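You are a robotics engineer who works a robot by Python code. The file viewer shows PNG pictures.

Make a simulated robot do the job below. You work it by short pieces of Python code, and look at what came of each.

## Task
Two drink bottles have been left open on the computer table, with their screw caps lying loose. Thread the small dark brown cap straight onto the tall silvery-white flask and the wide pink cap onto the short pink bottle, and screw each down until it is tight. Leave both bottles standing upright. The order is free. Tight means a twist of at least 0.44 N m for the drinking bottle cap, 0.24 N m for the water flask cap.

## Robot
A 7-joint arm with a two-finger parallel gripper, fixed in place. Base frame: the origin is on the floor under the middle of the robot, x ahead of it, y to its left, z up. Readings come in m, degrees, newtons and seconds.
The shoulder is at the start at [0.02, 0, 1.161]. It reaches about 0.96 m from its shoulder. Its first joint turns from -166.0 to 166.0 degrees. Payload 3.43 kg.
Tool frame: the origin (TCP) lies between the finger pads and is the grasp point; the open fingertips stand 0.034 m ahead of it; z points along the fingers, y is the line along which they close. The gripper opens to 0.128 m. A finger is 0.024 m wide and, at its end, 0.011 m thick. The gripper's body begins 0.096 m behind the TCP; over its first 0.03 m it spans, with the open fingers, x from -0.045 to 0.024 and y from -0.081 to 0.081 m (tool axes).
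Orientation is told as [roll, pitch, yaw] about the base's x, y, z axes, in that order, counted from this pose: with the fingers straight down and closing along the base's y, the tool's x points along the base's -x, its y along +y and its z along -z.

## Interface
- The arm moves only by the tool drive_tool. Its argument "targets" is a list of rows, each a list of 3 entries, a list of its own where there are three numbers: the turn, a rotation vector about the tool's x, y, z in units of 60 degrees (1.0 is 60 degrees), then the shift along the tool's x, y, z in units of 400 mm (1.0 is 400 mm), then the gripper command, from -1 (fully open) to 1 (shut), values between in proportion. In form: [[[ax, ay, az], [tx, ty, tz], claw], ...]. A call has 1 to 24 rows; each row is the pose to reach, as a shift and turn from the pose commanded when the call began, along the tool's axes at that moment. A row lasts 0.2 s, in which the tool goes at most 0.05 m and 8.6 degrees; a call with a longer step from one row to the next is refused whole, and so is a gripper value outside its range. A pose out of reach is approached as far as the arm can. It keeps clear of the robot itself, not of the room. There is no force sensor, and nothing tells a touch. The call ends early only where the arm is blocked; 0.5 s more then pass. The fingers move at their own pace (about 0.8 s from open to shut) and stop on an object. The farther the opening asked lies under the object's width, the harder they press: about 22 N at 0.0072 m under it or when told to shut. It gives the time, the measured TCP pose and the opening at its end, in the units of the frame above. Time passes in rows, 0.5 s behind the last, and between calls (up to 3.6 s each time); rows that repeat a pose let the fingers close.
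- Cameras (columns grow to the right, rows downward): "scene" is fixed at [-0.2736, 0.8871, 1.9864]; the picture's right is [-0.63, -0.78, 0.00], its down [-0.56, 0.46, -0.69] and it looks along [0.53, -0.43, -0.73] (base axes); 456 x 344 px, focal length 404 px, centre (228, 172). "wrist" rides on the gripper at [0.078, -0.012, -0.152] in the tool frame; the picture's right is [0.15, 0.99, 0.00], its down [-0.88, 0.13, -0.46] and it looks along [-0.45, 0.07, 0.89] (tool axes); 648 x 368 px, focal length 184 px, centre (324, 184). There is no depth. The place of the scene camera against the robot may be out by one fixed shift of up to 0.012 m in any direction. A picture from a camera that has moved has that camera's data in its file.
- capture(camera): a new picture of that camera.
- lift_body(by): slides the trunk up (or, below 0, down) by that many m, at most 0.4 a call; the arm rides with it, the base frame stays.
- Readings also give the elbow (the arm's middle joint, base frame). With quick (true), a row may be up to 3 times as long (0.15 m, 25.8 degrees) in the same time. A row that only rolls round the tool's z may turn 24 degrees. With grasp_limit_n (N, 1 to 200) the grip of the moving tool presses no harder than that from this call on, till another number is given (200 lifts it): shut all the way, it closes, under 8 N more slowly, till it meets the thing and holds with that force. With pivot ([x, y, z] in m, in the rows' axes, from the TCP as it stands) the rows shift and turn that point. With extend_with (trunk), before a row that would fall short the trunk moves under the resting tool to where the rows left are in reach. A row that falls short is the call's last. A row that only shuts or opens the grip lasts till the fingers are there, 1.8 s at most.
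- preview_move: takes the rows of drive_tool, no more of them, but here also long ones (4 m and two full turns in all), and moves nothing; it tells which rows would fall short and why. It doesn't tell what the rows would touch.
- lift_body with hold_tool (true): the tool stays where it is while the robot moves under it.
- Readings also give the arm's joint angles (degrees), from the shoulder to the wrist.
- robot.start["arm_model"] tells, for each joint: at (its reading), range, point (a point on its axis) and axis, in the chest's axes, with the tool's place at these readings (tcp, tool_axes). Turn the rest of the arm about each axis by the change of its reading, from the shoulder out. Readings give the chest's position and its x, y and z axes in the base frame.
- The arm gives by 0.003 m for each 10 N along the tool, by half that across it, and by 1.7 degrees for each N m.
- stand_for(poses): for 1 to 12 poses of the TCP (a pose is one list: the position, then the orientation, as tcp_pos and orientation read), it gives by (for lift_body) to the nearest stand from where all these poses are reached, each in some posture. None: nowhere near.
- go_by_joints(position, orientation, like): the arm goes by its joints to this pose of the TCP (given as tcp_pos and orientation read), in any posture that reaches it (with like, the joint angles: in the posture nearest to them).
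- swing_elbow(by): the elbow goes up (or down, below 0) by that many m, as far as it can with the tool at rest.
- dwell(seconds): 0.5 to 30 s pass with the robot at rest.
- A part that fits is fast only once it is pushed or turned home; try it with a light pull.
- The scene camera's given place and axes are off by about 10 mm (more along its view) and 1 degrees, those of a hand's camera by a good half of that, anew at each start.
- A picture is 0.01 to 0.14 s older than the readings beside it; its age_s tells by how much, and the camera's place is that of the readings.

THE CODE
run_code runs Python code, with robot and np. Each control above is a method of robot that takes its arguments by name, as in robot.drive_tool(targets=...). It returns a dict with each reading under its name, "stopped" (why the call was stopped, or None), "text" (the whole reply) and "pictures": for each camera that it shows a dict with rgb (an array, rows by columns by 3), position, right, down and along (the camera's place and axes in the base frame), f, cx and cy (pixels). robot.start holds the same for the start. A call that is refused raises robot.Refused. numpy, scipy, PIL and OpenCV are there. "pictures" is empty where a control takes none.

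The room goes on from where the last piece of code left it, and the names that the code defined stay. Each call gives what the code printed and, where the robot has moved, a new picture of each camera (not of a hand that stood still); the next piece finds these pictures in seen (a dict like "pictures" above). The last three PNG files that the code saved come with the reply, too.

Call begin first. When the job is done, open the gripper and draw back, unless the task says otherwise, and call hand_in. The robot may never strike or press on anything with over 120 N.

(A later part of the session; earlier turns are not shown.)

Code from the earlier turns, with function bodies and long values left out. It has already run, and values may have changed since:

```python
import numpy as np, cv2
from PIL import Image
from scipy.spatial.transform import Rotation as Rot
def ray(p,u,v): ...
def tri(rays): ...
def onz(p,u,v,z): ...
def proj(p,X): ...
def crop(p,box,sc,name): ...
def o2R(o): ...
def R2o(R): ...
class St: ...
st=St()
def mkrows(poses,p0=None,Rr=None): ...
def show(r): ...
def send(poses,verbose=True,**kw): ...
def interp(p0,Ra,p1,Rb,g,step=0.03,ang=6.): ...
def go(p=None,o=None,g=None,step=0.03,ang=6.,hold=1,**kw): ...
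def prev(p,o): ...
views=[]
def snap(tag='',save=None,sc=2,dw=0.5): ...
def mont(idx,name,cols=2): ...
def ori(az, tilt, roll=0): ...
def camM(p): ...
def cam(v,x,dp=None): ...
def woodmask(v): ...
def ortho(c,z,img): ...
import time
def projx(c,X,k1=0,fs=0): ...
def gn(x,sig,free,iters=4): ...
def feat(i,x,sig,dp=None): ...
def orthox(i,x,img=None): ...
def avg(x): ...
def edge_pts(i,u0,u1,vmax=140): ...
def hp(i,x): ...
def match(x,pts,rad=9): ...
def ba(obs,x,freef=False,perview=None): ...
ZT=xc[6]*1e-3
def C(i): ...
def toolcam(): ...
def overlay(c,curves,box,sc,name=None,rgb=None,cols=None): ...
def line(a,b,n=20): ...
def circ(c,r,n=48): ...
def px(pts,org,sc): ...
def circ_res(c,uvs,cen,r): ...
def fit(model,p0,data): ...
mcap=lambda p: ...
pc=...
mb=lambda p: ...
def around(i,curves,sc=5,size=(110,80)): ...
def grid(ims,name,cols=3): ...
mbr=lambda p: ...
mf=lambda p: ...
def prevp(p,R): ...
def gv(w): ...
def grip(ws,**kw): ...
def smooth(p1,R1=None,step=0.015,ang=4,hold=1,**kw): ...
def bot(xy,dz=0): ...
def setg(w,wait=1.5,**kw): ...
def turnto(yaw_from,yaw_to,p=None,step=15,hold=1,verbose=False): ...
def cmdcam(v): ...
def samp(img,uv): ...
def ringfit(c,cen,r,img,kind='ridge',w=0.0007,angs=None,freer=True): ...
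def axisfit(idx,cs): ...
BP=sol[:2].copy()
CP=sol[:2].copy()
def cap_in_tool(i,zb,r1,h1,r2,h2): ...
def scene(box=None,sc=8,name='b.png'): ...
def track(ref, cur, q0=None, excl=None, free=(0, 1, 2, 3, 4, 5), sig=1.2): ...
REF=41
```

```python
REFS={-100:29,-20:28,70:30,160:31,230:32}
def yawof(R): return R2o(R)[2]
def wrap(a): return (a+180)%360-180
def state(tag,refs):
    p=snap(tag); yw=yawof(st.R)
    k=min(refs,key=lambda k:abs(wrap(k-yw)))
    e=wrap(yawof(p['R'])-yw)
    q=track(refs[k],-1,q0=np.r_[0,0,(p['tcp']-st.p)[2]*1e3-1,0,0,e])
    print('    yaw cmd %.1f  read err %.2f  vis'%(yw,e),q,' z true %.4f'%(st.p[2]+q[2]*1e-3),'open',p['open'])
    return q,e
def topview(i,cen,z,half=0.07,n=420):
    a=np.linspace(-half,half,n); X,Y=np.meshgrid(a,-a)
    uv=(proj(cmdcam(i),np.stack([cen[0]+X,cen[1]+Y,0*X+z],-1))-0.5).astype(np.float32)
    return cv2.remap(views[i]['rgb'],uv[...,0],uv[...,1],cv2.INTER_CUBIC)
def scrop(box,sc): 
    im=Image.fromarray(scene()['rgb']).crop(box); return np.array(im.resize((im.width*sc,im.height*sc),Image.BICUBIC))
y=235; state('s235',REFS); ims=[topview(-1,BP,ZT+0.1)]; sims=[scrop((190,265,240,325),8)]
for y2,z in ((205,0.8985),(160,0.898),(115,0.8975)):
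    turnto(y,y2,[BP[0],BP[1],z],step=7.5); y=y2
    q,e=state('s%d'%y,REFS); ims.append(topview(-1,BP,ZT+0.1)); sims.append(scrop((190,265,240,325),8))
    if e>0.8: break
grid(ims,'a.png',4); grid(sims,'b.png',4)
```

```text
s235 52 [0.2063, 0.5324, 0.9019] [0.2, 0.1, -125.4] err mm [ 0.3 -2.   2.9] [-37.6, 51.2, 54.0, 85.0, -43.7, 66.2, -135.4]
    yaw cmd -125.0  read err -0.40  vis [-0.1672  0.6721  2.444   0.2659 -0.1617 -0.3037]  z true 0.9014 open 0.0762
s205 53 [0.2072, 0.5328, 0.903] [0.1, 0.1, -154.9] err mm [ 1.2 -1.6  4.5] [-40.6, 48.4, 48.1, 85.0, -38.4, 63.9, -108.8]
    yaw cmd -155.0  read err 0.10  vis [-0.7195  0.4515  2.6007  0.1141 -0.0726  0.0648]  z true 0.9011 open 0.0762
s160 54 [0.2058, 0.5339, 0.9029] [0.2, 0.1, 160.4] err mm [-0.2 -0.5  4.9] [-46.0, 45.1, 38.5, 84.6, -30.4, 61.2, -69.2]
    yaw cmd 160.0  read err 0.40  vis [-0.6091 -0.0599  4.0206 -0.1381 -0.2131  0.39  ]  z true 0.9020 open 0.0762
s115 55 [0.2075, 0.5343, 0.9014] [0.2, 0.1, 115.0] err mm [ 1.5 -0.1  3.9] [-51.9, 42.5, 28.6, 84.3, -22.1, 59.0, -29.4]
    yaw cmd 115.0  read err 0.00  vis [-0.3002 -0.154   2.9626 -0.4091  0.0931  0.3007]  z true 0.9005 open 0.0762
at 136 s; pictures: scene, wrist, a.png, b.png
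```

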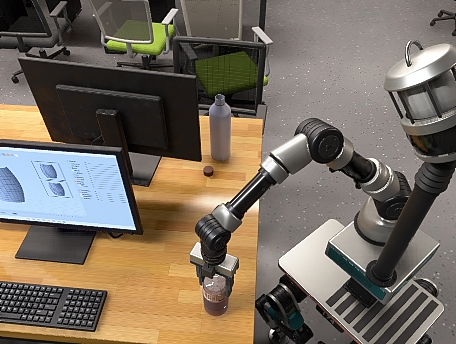

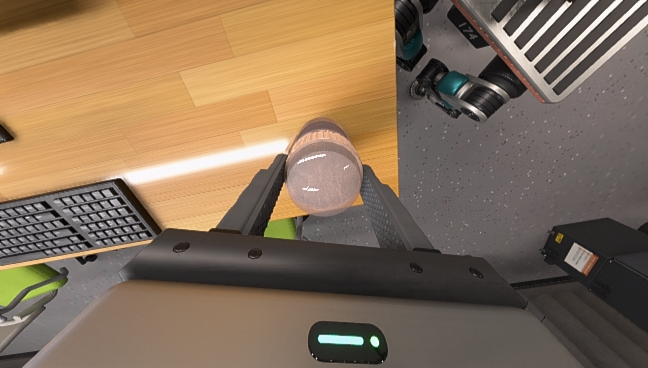

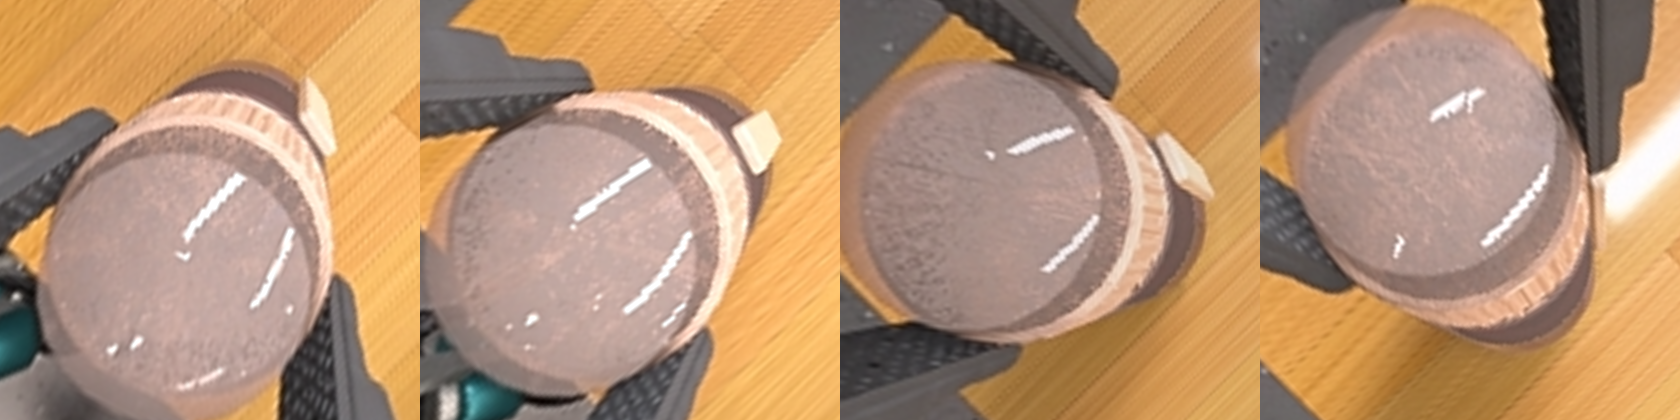

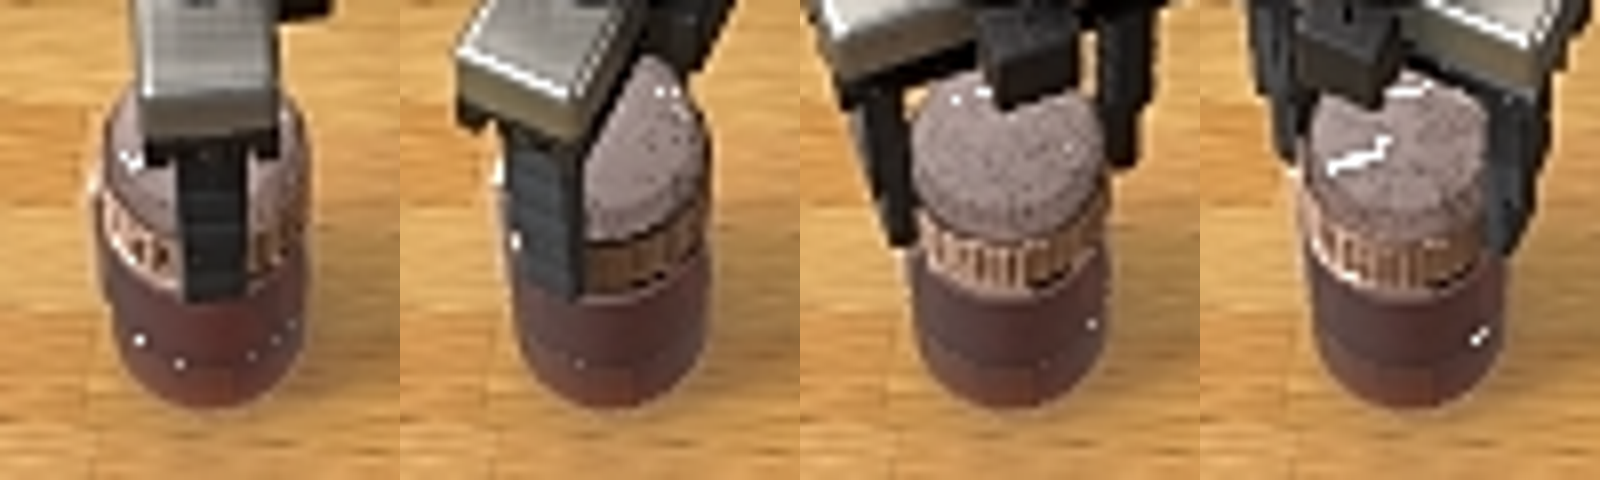

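```python
def refine(ids,iters=3):
    for i in ids: views[i].setdefault('cmd0',views[i]['cmd'])
    for it in range(iters):
        for i in ids:
            yi=yawof(views[i]['cmd'][1])
            Q=np.array([track(j,i) for j in ids if j!=i and abs(wrap(yawof(views[j]['cmd'][1])-yi))<100])
            q=Q.mean(0)*0.7; p,R=views[i]['cmd']
            views[i]['cmd']=(p+q[:3]*1e-3,Rot.from_rotvec(np.radians(q[3:])).as_matrix()@R)
    for i in ids:
        p,R=views[i]['cmd'];p0,Ra=views[i]['cmd0']; print(i,(p-p0)*1e3,Rot.from_matrix(R@Ra.T).as_rotvec(degrees=True),'read',(views[i]['tcp']-p0)*1e3,Rot.from_matrix(views[i]['R']@Ra.T).as_rotvec(degrees=True))
t=time.time(); RID=[27,28,29,30,31,32]; refine(RID); print(time.time()-t)
def mtrack(i,ids):
    yi=yawof(views[i]['cmd'][1]); e=wrap(yawof(views[i]['R'])-yi)
    q0=np.r_[0,0,(views[i]['tcp']-views[i]['cmd'][0])[2]*1e3-1,0,0,e]
    Q=np.array([track(j,i,q0) for j in ids if abs(wrap(yawof(views[j]['cmd'][1])-yi))<85])
    return Q.mean(0),Q.std(0)
for i in (49,50,51,53,54,55):
    q,sd=mtrack(i,RID); print(i,q,sd[[2,5]],'z',views[i]['cmd'][0][2]+q[2]*1e-3)
```

```text
27 [-0.173  -0.4607  0.5584] [-0.0783  0.0832  0.0711] read [ 0.6 -3.   0.4] [ 0.094  -0.0342 -0.    ]
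28 [ 2.4917 -2.5506  2.7281] [ 1.064  -0.1019 -0.3243] read [ 0.7 -1.9  1.6] [-0.094   0.0341  0.1   ]
29 [ 1.1484 -0.8545  0.8975] [ 0.6593  0.176  -0.3121] read [ 3.  -1.4  0. ] [ 0.1334  0.1795 -0.0998]
30 [0.4612 0.8058 0.8968] [ 0.1587  0.0344 -0.3019] read [ 1.4 -0.6 -0.1] [ 0.2817 -0.1031 -0.2   ]
31 [ 0.0394  0.1741 -0.2491] [ 0.1114 -0.0834 -0.1638] read [ 1.9 -0.9 -0.5] [-0.0598  0.1282  0.0001]
32 [ 0.1369 -1.8031  0.8225] [ 0.3306 -0.4135  0.0448] read [ 0.9 -2.6 -0.1] [-0.2052 -0.0888 -0.0998]
12.658862829208374
49 [ 0.7874 -0.7699  1.3416  0.379  -0.1619 -0.3763] [0.6151 0.1174] z 0.9063416327125687
50 [ 1.0547 -0.0898  0.9169  0.3531 -0.215  -0.3717] [0.441  0.0968] z 0.9029169330076618
51 [ 0.8094 -0.0672  3.9034  0.4035 -0.3172 -0.4089] [0.4984 0.1132] z 0.9029033755771514
53 [ 0.6137 -0.8354  4.0368  0.3728 -0.1506 -0.0469] [0.473  0.0827] z 0.9025368025220356
54 [-0.1743  0.0799  3.8394  0.0349 -0.2632  0.2272] [0.041  0.0011] z 0.9018394493740066
55 [ 0.2222  0.9632  3.7138 -0.2541  0.0919 -0.0161] [0.5455 0.0425] z 0.9012137955446764
at 136 s; pictures: none, as the robot has not moved
```

```python
def state(tag,ids):
    p=snap(tag); yw=yawof(st.R); e=wrap(yawof(p['R'])-yw)
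    q,sd=mtrack(len(views)-1,ids)
    print('    yaw cmd %.1f  read err %.2f  vis'%(yw,e),q,' z true %.4f'%(st.p[2]+q[2]*1e-3),'open',p['open'])
    return q,e
ims=[];sims=[]
go([BP[0],BP[1],0.895],verbose=False)
for y2,z in ((70,0.8942),(25,0.8934),(-20,0.8926),(-65,0.892),(-100,0.8915)):
    turnto(y,y2,[BP[0],BP[1],z],step=7.5); y=y2
    q,e=state('s%d'%y,RID); ims.append(topview(-1,BP,ZT+0.1,n=350)); sims.append(scrop((190,265,240,325),7))
    if e>0.8: break
grid(ims,'a.png',5); grid(sims,'b.png',5)
```

```text
s70 56 [0.2075, 0.5339, 0.901] [0.1, -0.1, 70.1] err mm [ 1.5 -0.5  6.8] [-58.4, 40.5, 18.4, 84.7, -14.1, 57.1, 10.2]
    yaw cmd 70.0  read err 0.10  vis [ 0.9242  1.0592  6.5488  0.0002  0.0926 -0.0053]  z true 0.9007 open 0.0762
s25 57 [0.2083, 0.5341, 0.9002] [0.2, 0.0, 25.0] err mm [ 2.3 -0.3  6.8] [-65.1, 39.5, 8.1, 84.8, -6.0, 56.0, 49.8]
    yaw cmd 25.0  read err 0.00  vis [ 2.43    0.3007  7.3658  0.5729  0.0722 -0.402 ]  z true 0.9008 open 0.0762
s-20 58 [0.208, 0.5338, 0.8997] [0.2, 0.0, -19.7] err mm [ 2.  -0.6  7.1] [-72.2, 39.2, -2.2, 85.0, 1.6, 55.7, 89.2]
    yaw cmd -20.0  read err 0.30  vis [ 1.3284  1.1108  9.5319  0.2364 -0.4284 -0.018 ]  z true 0.9021 open 0.0762
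s-65 59 [0.208, 0.5322, 0.8994] [0.3, 0.1, -64.5] err mm [ 2.  -2.2  7.4] [-79.1, 39.7, -12.6, 85.1, 9.5, 56.0, 128.6]
    yaw cmd -65.0  read err 0.50  vis [ 1.8935 -0.4481  8.9051  0.5168 -0.3054  0.1921]  z true 0.9009 open 0.0762
s-100 60 [0.2081, 0.5338, 0.9003] [0.2, 0.3, -99.7] err mm [ 2.1 -0.6  8.8] [-84.3, 40.9, -20.6, 84.7, 15.8, 57.0, 159.4]
    yaw cmd -100.0  read err 0.30  vis [ 2.4795  0.7078  9.7449  0.6783 -0.2779  0.1226]  z true 0.9012 open 0.0762
at 148 s; pictures: scene, wrist, a.png, b.png
```

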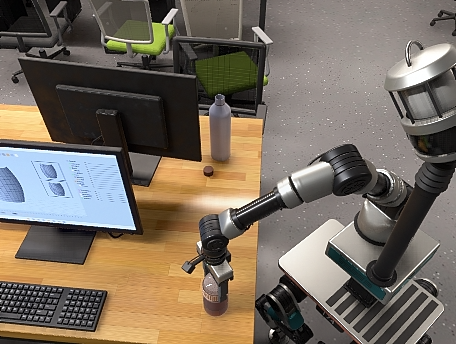

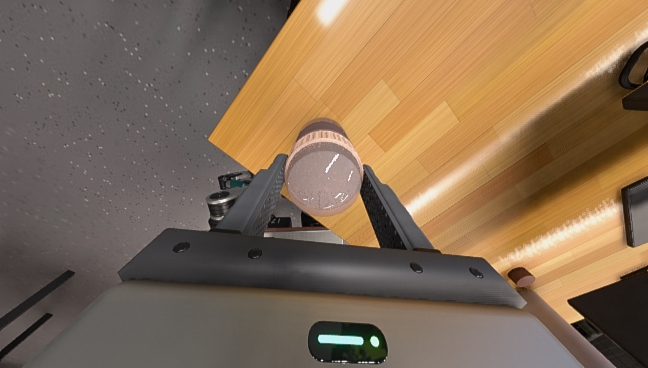

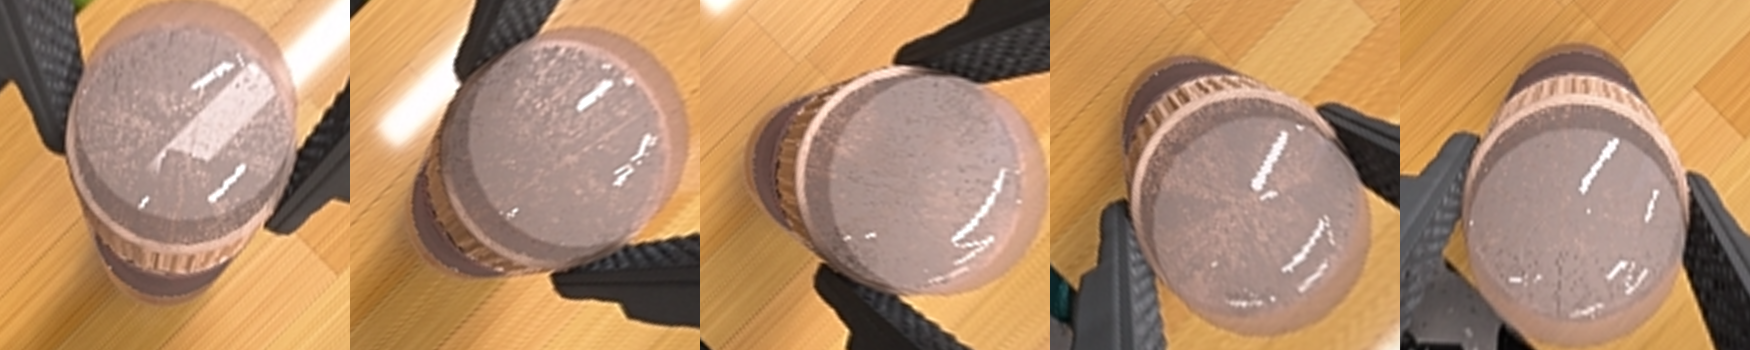

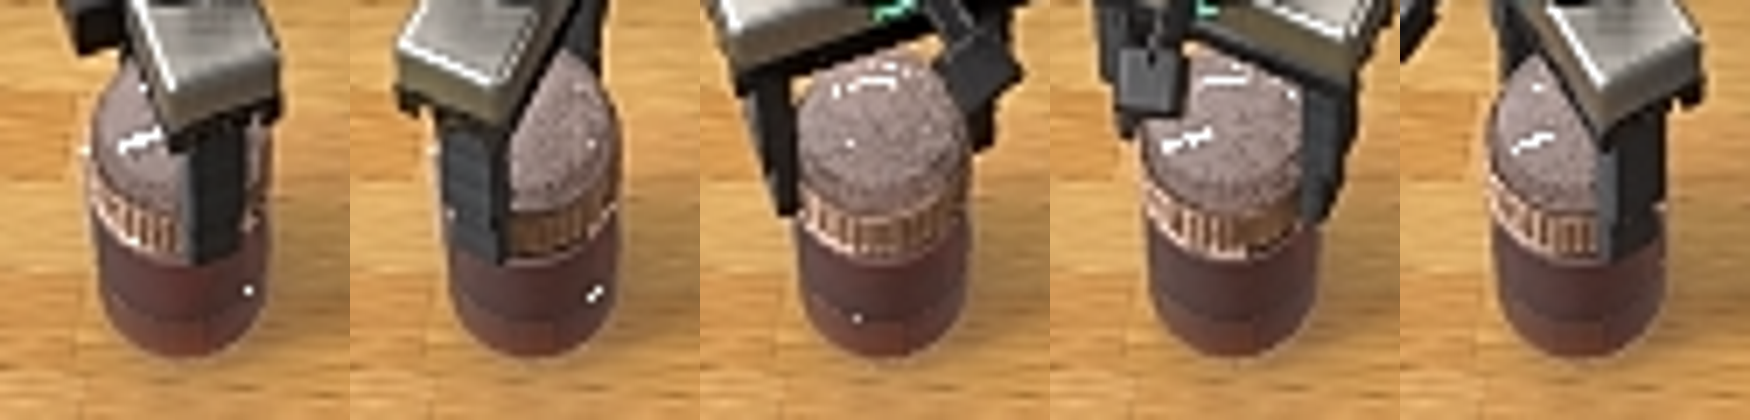

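```python
go([BP[0],BP[1],0.899],verbose=False); state('unload',RID)
setg(0.105,0.8); state('open',RID)
ims=[topview(-1,BP,ZT+0.1)]
for y2 in (-10,80,170,245):
    turnto(y,y2,step=15); y=y2; state('o%d'%y,RID); ims.append(topview(-1,BP,ZT+0.1))
grid(ims,'a.png',3)
```

```text
unload 61 [0.2074, 0.5336, 0.9011] [0.1, 0.1, -100.0] err mm [ 1.4 -0.8  2.1] [-84.5, 40.7, -20.7, 85.1, 15.8, 56.9, 159.8]
    yaw cmd -100.0  read err 0.00  vis [ 1.8858 -0.3979  2.2316  0.5928 -0.2412 -0.238 ]  z true 0.9012 open 0.0762
grip 0.105 0.105 t 150.2
open 62 [0.2071, 0.5328, 0.8982] [0.1, 0.1, -100.0] err mm [ 1.1 -1.6 -0.8] [-84.5, 40.7, -20.6, 85.4, 15.8, 56.7, 159.8]
    yaw cmd -100.0  read err 0.00  vis [ 1.4757 -1.3255  0.5751  0.7665 -0.1986 -0.2589]  z true 0.8996 open 0.105
o-10 63 [0.207, 0.5334, 0.8996] [0.0, -0.1, -9.9] err mm [ 1.  -1.   0.6] [-70.7, 38.9, 0.0, 85.2, -0.1, 55.7, 80.8]
    yaw cmd -10.0  read err 0.10  vis [ 2.8712  1.6227  3.0809  1.1794 -0.6054  0.1465]  z true 0.9021 open 0.105
o80 64 [0.2081, 0.5325, 0.8987] [0.0, -0.2, 79.9] err mm [ 2.1 -1.9 -0.3] [-56.8, 40.6, 20.6, 85.3, -15.8, 56.9, 1.6]
    yaw cmd 80.0  read err -0.10  vis [ 0.5965 -0.7374  0.8203  0.0655  0.1245 -0.1845]  z true 0.8998 open 0.105
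o170 65 [0.2073, 0.5329, 0.9002] [0.1, -0.1, 169.9] err mm [ 1.3 -1.5  1.2] [-44.9, 45.7, 40.2, 84.9, -31.8, 61.3, -77.8]
    yaw cmd 170.0  read err -0.10  vis [-0.6244 -0.6502  0.1569  0.2476 -0.3487 -0.2439]  z true 0.8992 open 0.105
o245 66 [0.2077, 0.5337, 0.9003] [0.0, 0.1, -115.0] err mm [ 1.7 -0.7  1.3] [-36.9, 52.5, 55.6, 84.8, -45.5, 67.0, -144.8]
    yaw cmd -115.0  read err 0.00  vis [ 1.0748  0.1273  0.5877  0.5027 -0.3231 -0.0695]  z true 0.8996 open 0.105
at 160 s; pictures: scene, wrist, a.png
```

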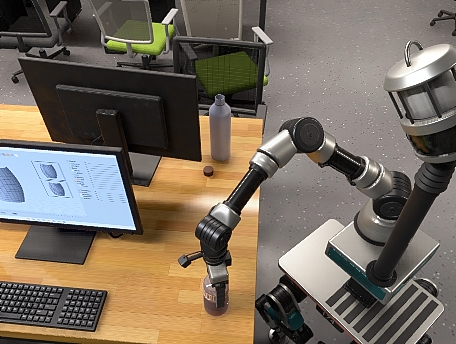

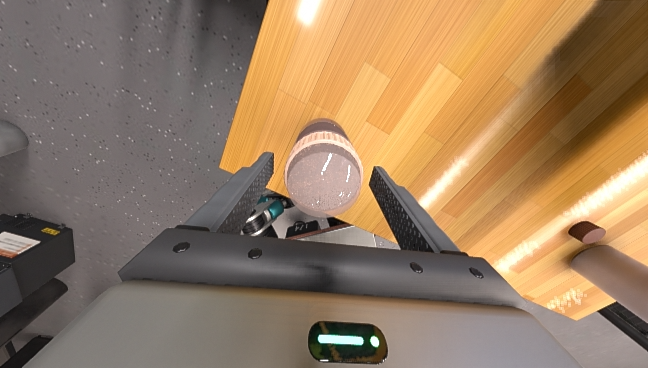

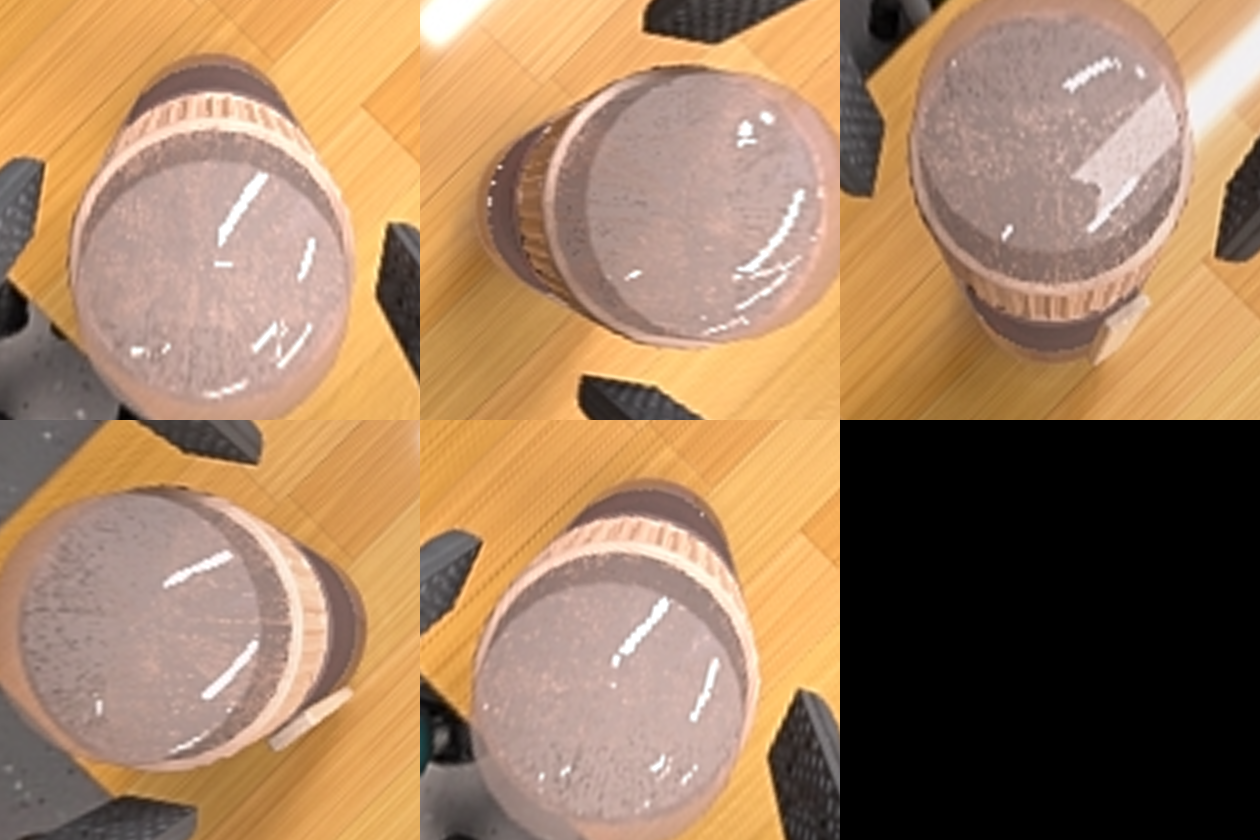

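```python
turnto(y,180,[BP[0]+0.0005,BP[1],0.8995],step=15); y=180
snap('preg')
setg(0.0,2.0); snap('g')
go([BP[0]+0.0005,BP[1],0.9075],step=0.002,verbose=False); snap('pull')
go([BP[0]+0.0005,BP[1],0.8995],step=0.002,verbose=False); snap('back')
n=len(views)
grid([overlay(cmdcam(i),[circ([BP[0],BP[1],ZT],0.04,90)],(280,105,370,225),6) for i in (49,61,n-3,n-2,n-1)],'a.png',3)
```

```text
preg 67 [0.2072, 0.5337, 0.9006] [0.0, 0.1, -180.0] err mm [ 0.7 -0.7  1.1] [-43.5, 46.5, 42.6, 84.8, -33.9, 62.0, -86.7]
grip 0.0763 0.0763 t 164.6
g 68 [0.2072, 0.5336, 0.9005] [0.0, 0.1, -180.0] err mm [ 0.7 -0.8  1. ] [-43.5, 46.5, 42.6, 84.8, -33.9, 62.0, -86.7]
pull 69 [0.2066, 0.5339, 0.9082] [0.0, 0.0, -180.0] err mm [ 0.1 -0.5  0.7] [-43.3, 45.9, 43.0, 84.5, -33.4, 62.9, -87.1]
back 70 [0.2082, 0.5333, 0.9013] [0.0, 0.1, -180.0] err mm [ 1.7 -1.1  1.8] [-43.3, 46.3, 42.6, 85.1, -33.8, 61.9, -86.8]
at 169 s; pictures: scene, wrist, a.png
```

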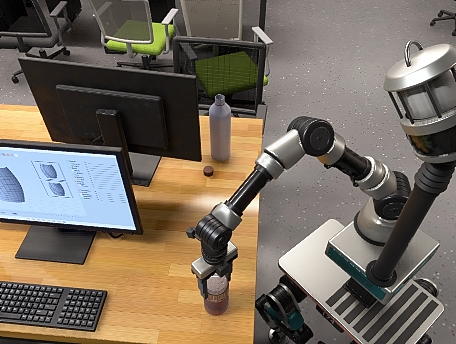

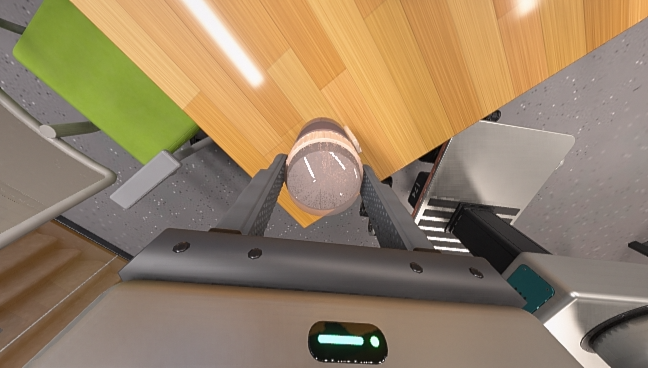

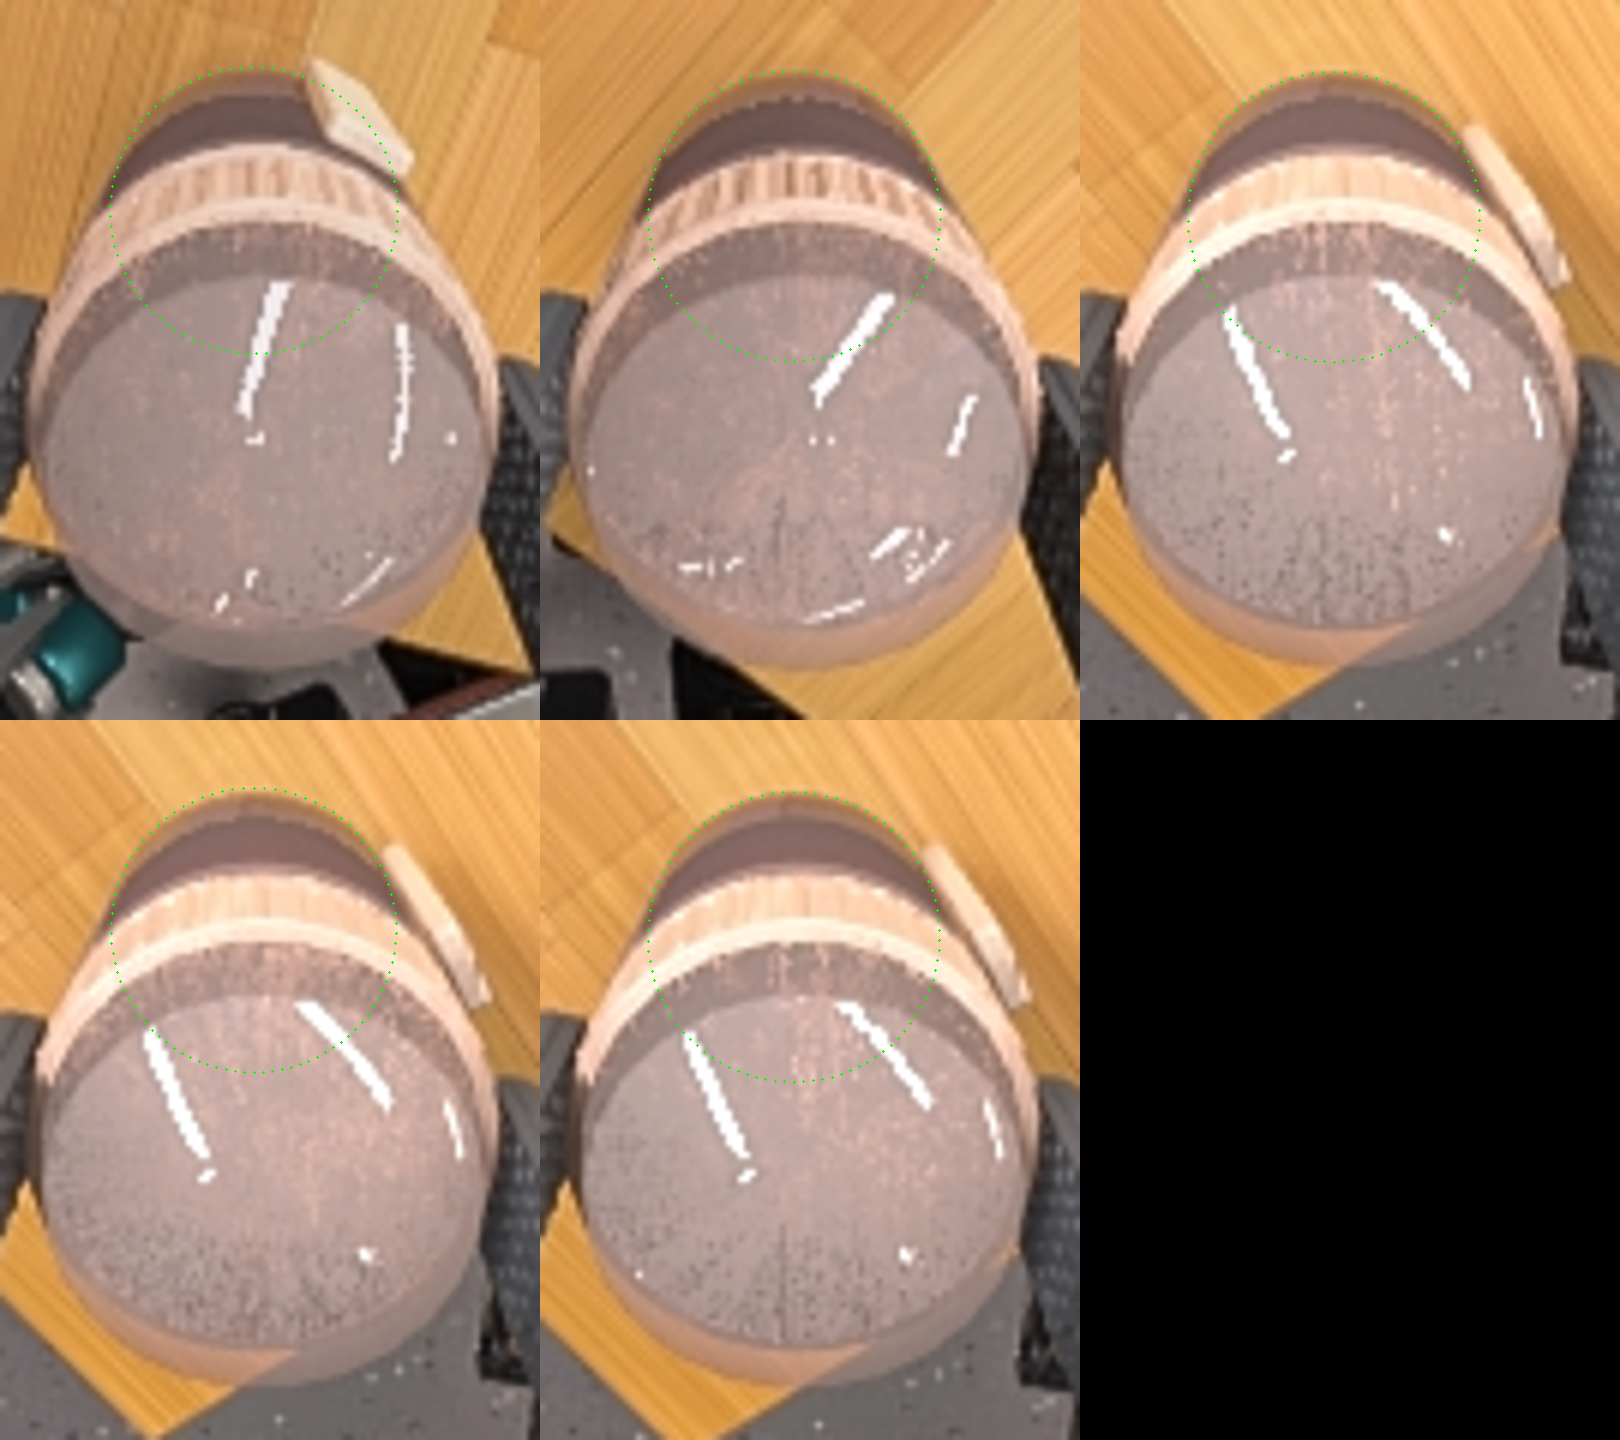

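```python
BP2=BP+[0.0005,0]
def quick(tag):
    p=snap(tag,dw=0.5); yw=yawof(st.R); e=wrap(yawof(p['R'])-yw)
    print('    yaw %.1f err %.2f dz %.1f open %.4f'%(yw,e,(p['tcp'][2]-st.p[2])*1e3,p['open'])); return e
def tcrop(i,box=(280,105,370,175),sc=5):
    im=Image.fromarray(views[i]['rgb']).crop(box); return np.array(im.resize((im.width*sc,im.height*sc),Image.BICUBIC))
go([BP2[0],BP2[1],0.8905],step=0.002,verbose=False); quick('p'); ims=[tcrop(-1)]
for k in range(5):
    turnto(y,y-20,step=5); y-=20
    e=quick('t%d'%y); ims.append(tcrop(-1))
    if e>1.2: break
grid(ims,'a.png',3)
```

```text
p 71 [0.2085, 0.5327, 0.9007] [0.1, 0.0, -179.8] err mm [ 2.  -1.7 10.2] [-43.6, 46.7, 42.5, 84.5, -33.9, 62.3, -86.9]
    yaw 180.0 err 0.20 dz 10.2 open 0.0763
t160 72 [0.209, 0.5348, 0.9] [-0.1, 0.0, 160.3] err mm [2.5 0.4 9.5] [-46.0, 45.3, 38.3, 84.4, -30.3, 60.9, -69.4]
    yaw 160.0 err 0.30 dz 9.5 open 0.0763
t140 73 [0.2072, 0.5334, 0.9009] [-0.2, 0.2, 140.2] err mm [ 0.7 -1.  10.4] [-48.6, 43.8, 33.9, 84.8, -26.7, 59.6, -51.5]
    yaw 140.0 err 0.20 dz 10.4 open 0.0763
t120 74 [0.2076, 0.534, 0.9009] [-0.1, -0.2, 120.3] err mm [ 1.1 -0.4 10.4] [-51.2, 42.6, 29.4, 84.8, -23.0, 58.5, -34.0]
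    yaw 120.0 err 0.30 dz 10.4 open 0.0763
t100 75 [0.2092, 0.5351, 0.9001] [-0.1, -0.3, 100.6] err mm [2.7 0.7 9.6] [-54.0, 41.8, 25.0, 84.6, -19.4, 57.7, -16.8]
    yaw 100.0 err 0.60 dz 9.6 open 0.0763
t80 76 [0.2079, 0.5358, 0.9003] [-0.1, -0.5, 80.5] err mm [1.4 1.4 9.8] [-57.1, 40.9, 20.4, 84.6, -15.8, 57.0, 1.0]
    yaw 80.0 err 0.50 dz 9.8 open 0.0763
at 179 s; pictures: scene, wrist, a.png
```

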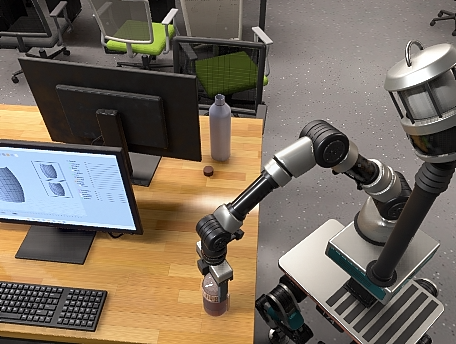

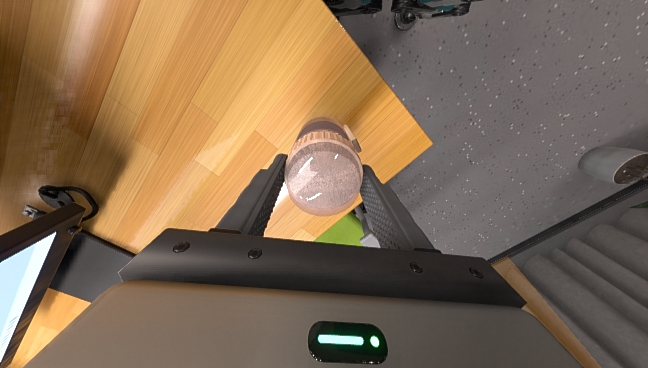

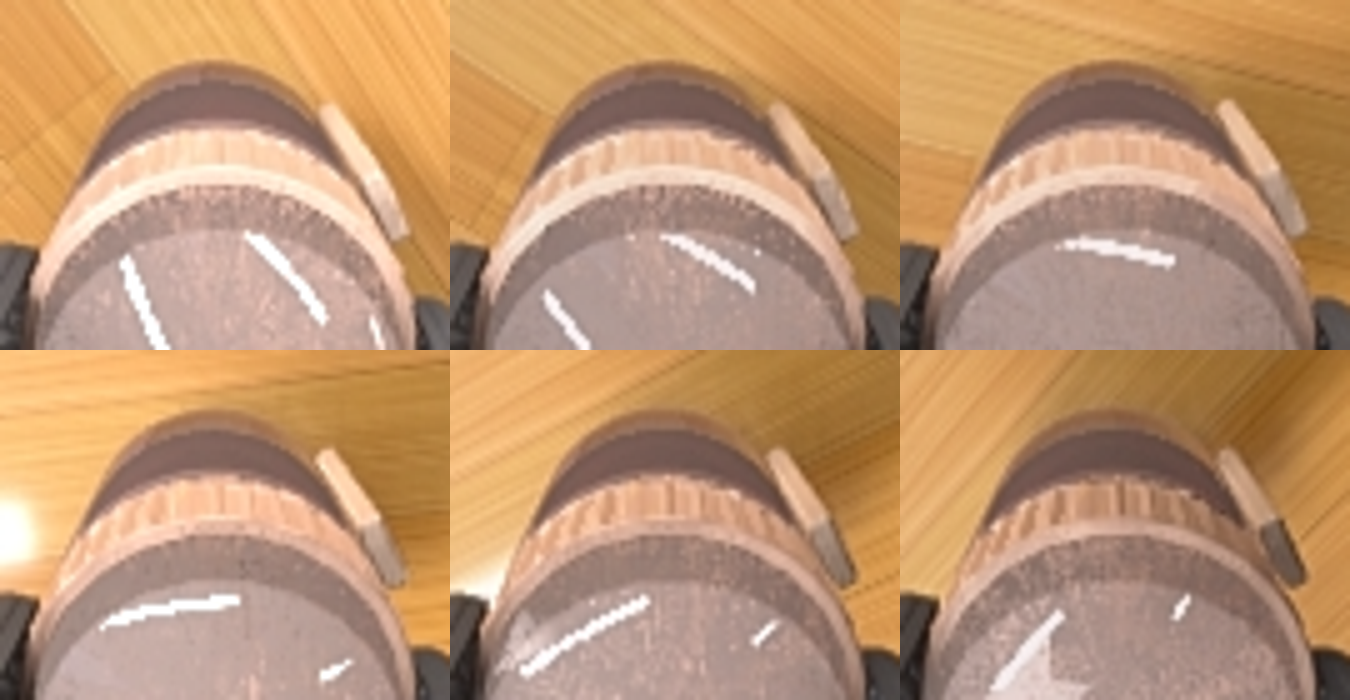

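```python
print('press only',track(70,71,[0,0,9,0,0,0]))
go([BP2[0],BP2[1],0.9025],step=0.003,verbose=False); quick('unl')
print('loaded vs free',track(len(views)-1,76,[0,0,9,0,0,0.4]))
print(st.last['text'])
```

```text
press only [ 0.0339  0.5759  8.9289 -0.1519 -0.0108  0.0295]
unl 77 [0.2074, 0.5337, 0.9034] [0.2, 0.0, 80.2] err mm [ 0.9 -0.7  0.9] [-57.0, 40.5, 20.5, 84.6, -15.4, 57.7, 1.2]
    yaw 80.0 err 0.20 dz 0.9 open 0.0763
loaded vs free [ 1.0317  1.2613  9.0194  0.4941 -0.362   0.3858]
time: 181.0
tcp_pos: [0.2074, 0.5337, 0.9034]
orientation: [0.2, 0.0, 80.2]
opening: 0.0763
joint angles: [-57.0, 40.5, 20.5, 84.6, -15.4, 57.7, 1.2]
elbow: [0.1516, 0.2268, 1.3111]
trunk travel left (down, up): [-0.125, 0.199]
chest position: [-0.0003, -0.0001, 1.0595]
chest axes: [[1.0, 0.0, -0.0001], [0.0, 1.0, -0.0002], [0.0001, 0.0002, 1.0]]
at 181 s; pictures: scene, wrist
```

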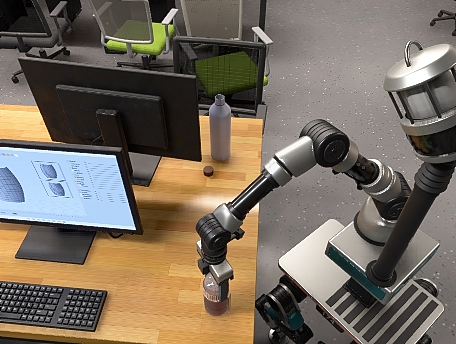

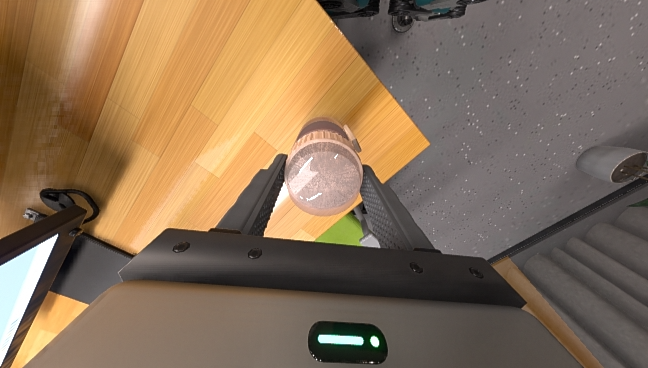

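```python
def toolshift(i,j,box=(290,135,360,215)):
    a=views[i]['rgb'][box[1]:box[3],box[0]:box[2],2].astype(np.float32); b=views[j]['rgb'][box[1]:box[3],box[0]:box[2],2].astype(np.float32)
    return a,b
iF=len(views)-1
go([BP2[0],BP2[1],0.8845],step=0.003,verbose=False); quick('p50'); ims=[tcrop(iF,(280,105,370,225)),tcrop(-1,(280,105,370,225))]
print('press only',track(iF,-1,[0,0,14,0,0,0]))
turnto(y,y-20,step=4); y-=20; quick('t'); iL=len(views)-1; ims.append(tcrop(-1,(280,105,370,225)))
go([BP2[0],BP2[1],0.9025],step=0.004,verbose=False); quick('unl'); ims.append(tcrop(-1,(280,105,370,225)))
print('loaded vs free',track(len(views)-1,iL,[0,0,14,0,0,0.6]))
grid(ims,'a.png',4)
```

```text
p50 78 [0.2065, 0.534, 0.8992] [0.1, -0.2, 80.1] err mm [ 0.  -0.4 14.7] [-57.1, 41.0, 20.4, 84.7, -15.6, 57.1, 1.2]
    yaw 80.0 err 0.10 dz 14.7 open 0.0763
press only [-0.5631 -0.3681 14.6789  0.2848 -0.0803  0.0625]
t 79 [0.2088, 0.5344, 0.9] [0.0, -0.6, 60.8] err mm [ 2.3 -0.  15.5] [-60.0, 40.2, 15.8, 84.8, -12.4, 56.0, 18.3]
    yaw 60.0 err 0.80 dz 15.5 open 0.0763
unl 80 [0.2073, 0.5335, 0.9039] [0.1, -0.1, 60.3] err mm [ 0.8 -0.9  1.4] [-59.9, 39.7, 15.9, 85.0, -11.9, 56.8, 18.6]
    yaw 60.0 err 0.30 dz 1.4 open 0.0763
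loaded vs free [ 1.1371  1.8682 14.6364  0.4633 -0.3903  0.5906]
at 187 s; pictures: scene, wrist, a.png
```

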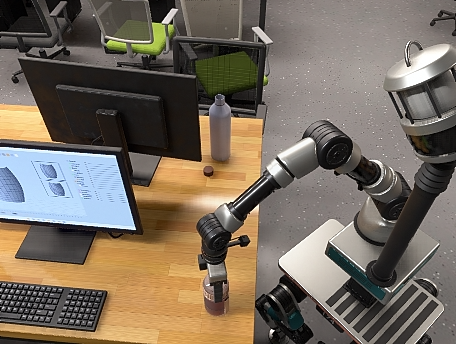

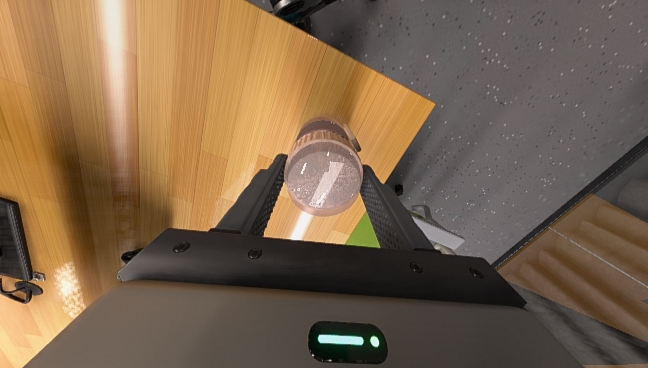

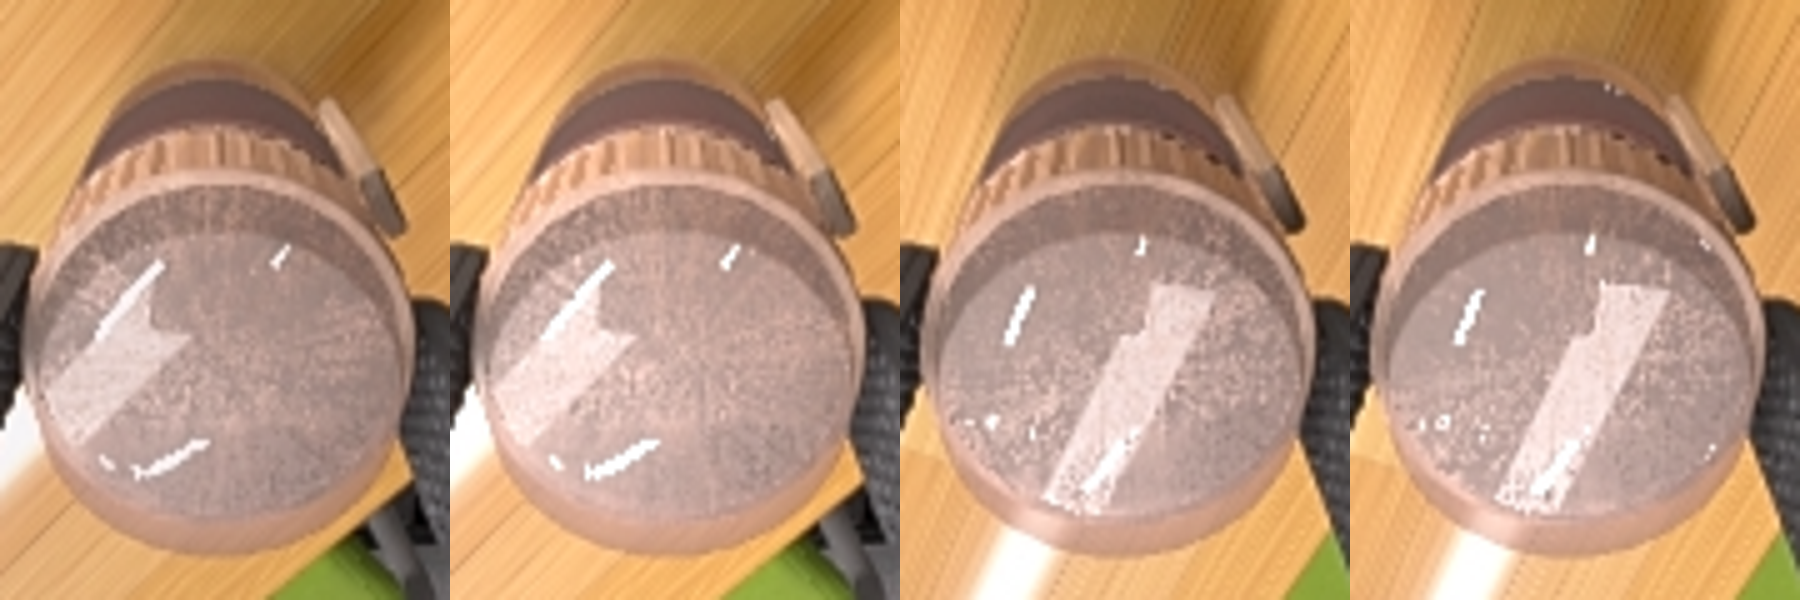

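```python
def presstwist(xy,zp,zfree,dy=20,box=(280,105,370,225)):
    global y
    iF=len(views)-1
    go([xy[0],xy[1],zp],step=0.003,verbose=False); quick('press'); ims=[tcrop(iF,box),tcrop(-1,box)]
    print('press only',track(iF,-1,[0,0,(views[-1]['tcp'][2]-zp)*1e3-1,0,0,0]))
    r=turnto(y,y-dy,step=3); y-=dy; print('at end of turn',r['tcp_pos'],r['orientation']); e=quick('twist'); iL=len(views)-1; ims.append(tcrop(-1,box))
    go([xy[0],xy[1],zfree],step=0.004,verbose=False); quick('unl'); ims.append(tcrop(-1,box))
    q=track(len(views)-1,iL,[0,0,(views[iL]['tcp'][2]-zp)*1e3-1,0,0,e-0.2]); print('loaded vs free',q,'F %.0f N  T %.2f Nm'%(q[2]/0.3,q[5]/1.7))
    grid(ims,'a.png',4)
presstwist(BP2,0.8785,0.9025,15)
```

```text
press 81 [0.2074, 0.5348, 0.8956] [0.3, -0.7, 60.4] err mm [ 0.9  0.4 17.1] [-60.1, 40.3, 15.7, 85.5, -12.3, 55.3, 18.7]
    yaw 60.0 err 0.40 dz 17.1 open 0.0762
press only [-0.375   0.0909 16.3902  0.5142 -0.2797  0.1768]
at end of turn [0.2094, 0.5363, 0.8958] [0.2, -0.7, 45.9]
twist 82 [0.2094, 0.5363, 0.8958] [0.3, -0.8, 45.8] err mm [ 2.9  1.9 17.3] [-62.4, 40.4, 12.2, 84.7, -9.6, 55.3, 31.4]
    yaw 45.0 err 0.80 dz 17.3 open 0.0762
unl 83 [0.2071, 0.534, 0.9032] [0.1, 0.3, 45.1] err mm [ 0.6 -0.4  0.7] [-62.2, 39.6, 12.4, 84.6, -9.1, 57.0, 31.6]
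    yaw 45.0 err 0.10 dz 0.7 open 0.0762
loaded vs free [ 0.4288  1.6972 16.6302  0.8    -0.5589  0.6209] F 55 N  T 0.37 Nm
at 193 s; pictures: scene, wrist, a.png
```

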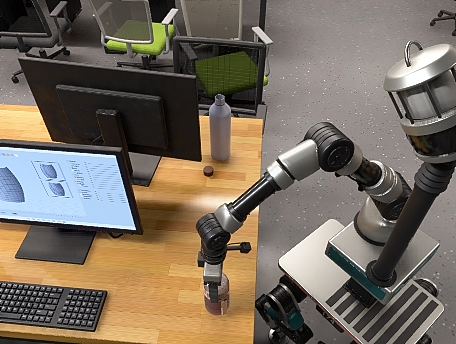

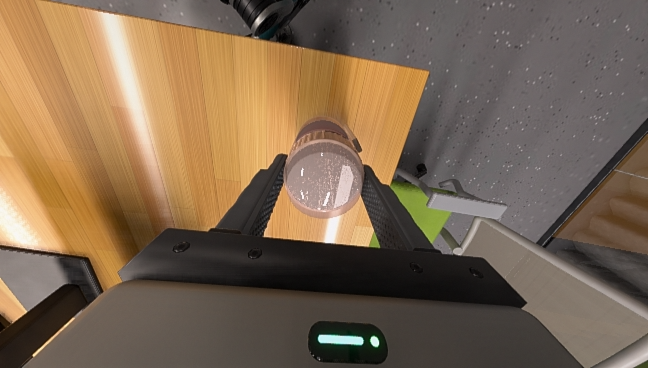

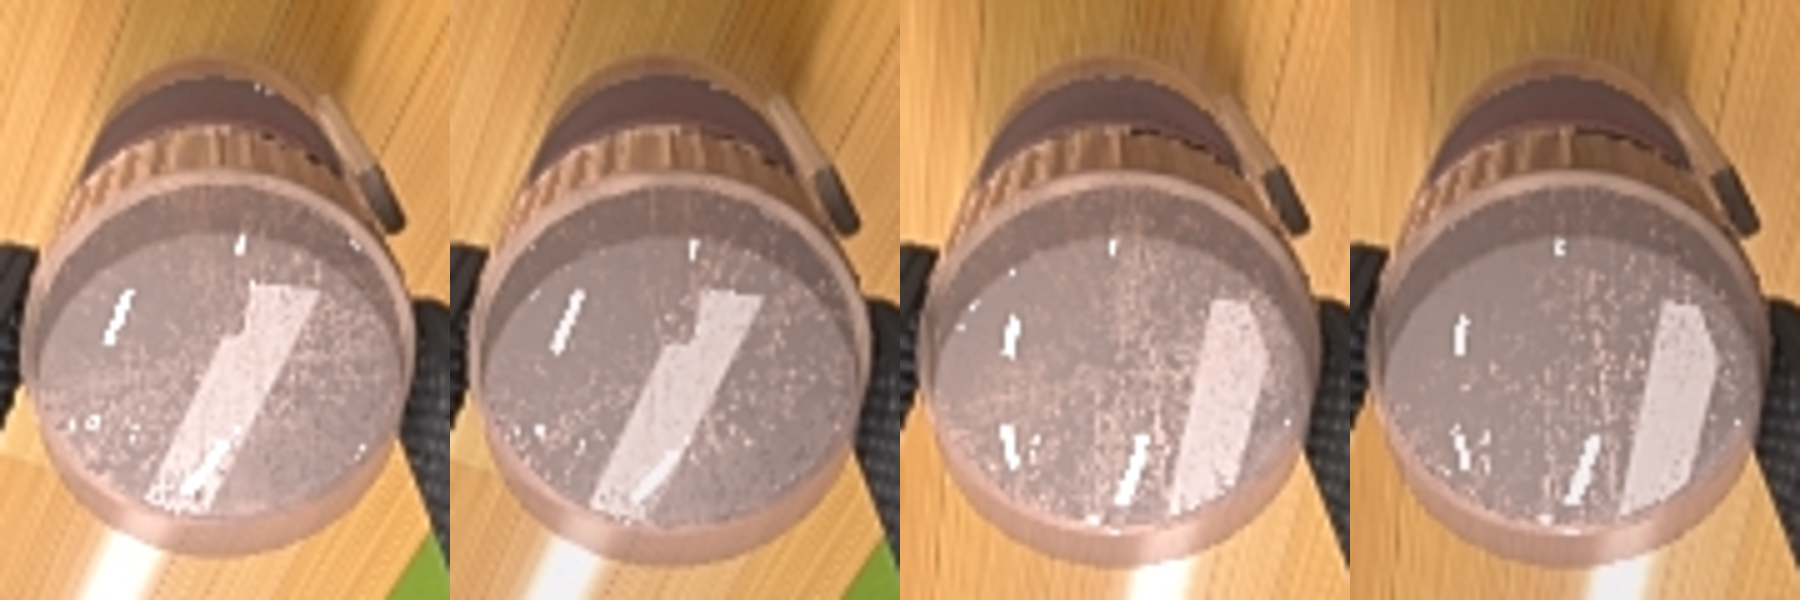

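```python
go([BP2[0],BP2[1],0.8955],step=0.002,verbose=False); quick('down')
setg(0.105,0.8)
smooth([BP2[0],BP2[1],0.96],step=0.015); snap('above')
overlay(C(24),[circ(*a) for a in mcap(pc)]+[circ([pc[0],pc[1],ZT+0.03],0.035),line([pc[0],pc[1],ZT+0.048],[pc[0],pc[1],ZT+0.058],11)],(30,15,195,145),9,'a.png')
crop(views[24],(30,15,195,145),9,'b.png')
```

```text
down 84 [0.2067, 0.5326, 0.8966] [0.1, 0.3, 45.1] err mm [ 0.2 -1.8  1.1] [-62.3, 40.1, 12.3, 84.8, -9.2, 56.3, 31.7]
    yaw 45.0 err 0.10 dz 1.1 open 0.0762
grip 0.1054 0.1054 t 196.4
t 198.2 p [0.2099, 0.5339, 0.9609] o [0.2, 0.2, 45.1] open 0.1054 q [-61.7, 35.9, 13.1, 80.9, -8.2, 64.3, 30.8] stop None
above 85 [0.2098, 0.5339, 0.961] [0.1, 0.3, 45.1] err mm [ 3.3 -0.5  1. ] [-61.7, 35.9, 13.1, 80.8, -8.2, 64.4, 30.8]
at 199 s; pictures: scene, wrist, a.png, b.png
```

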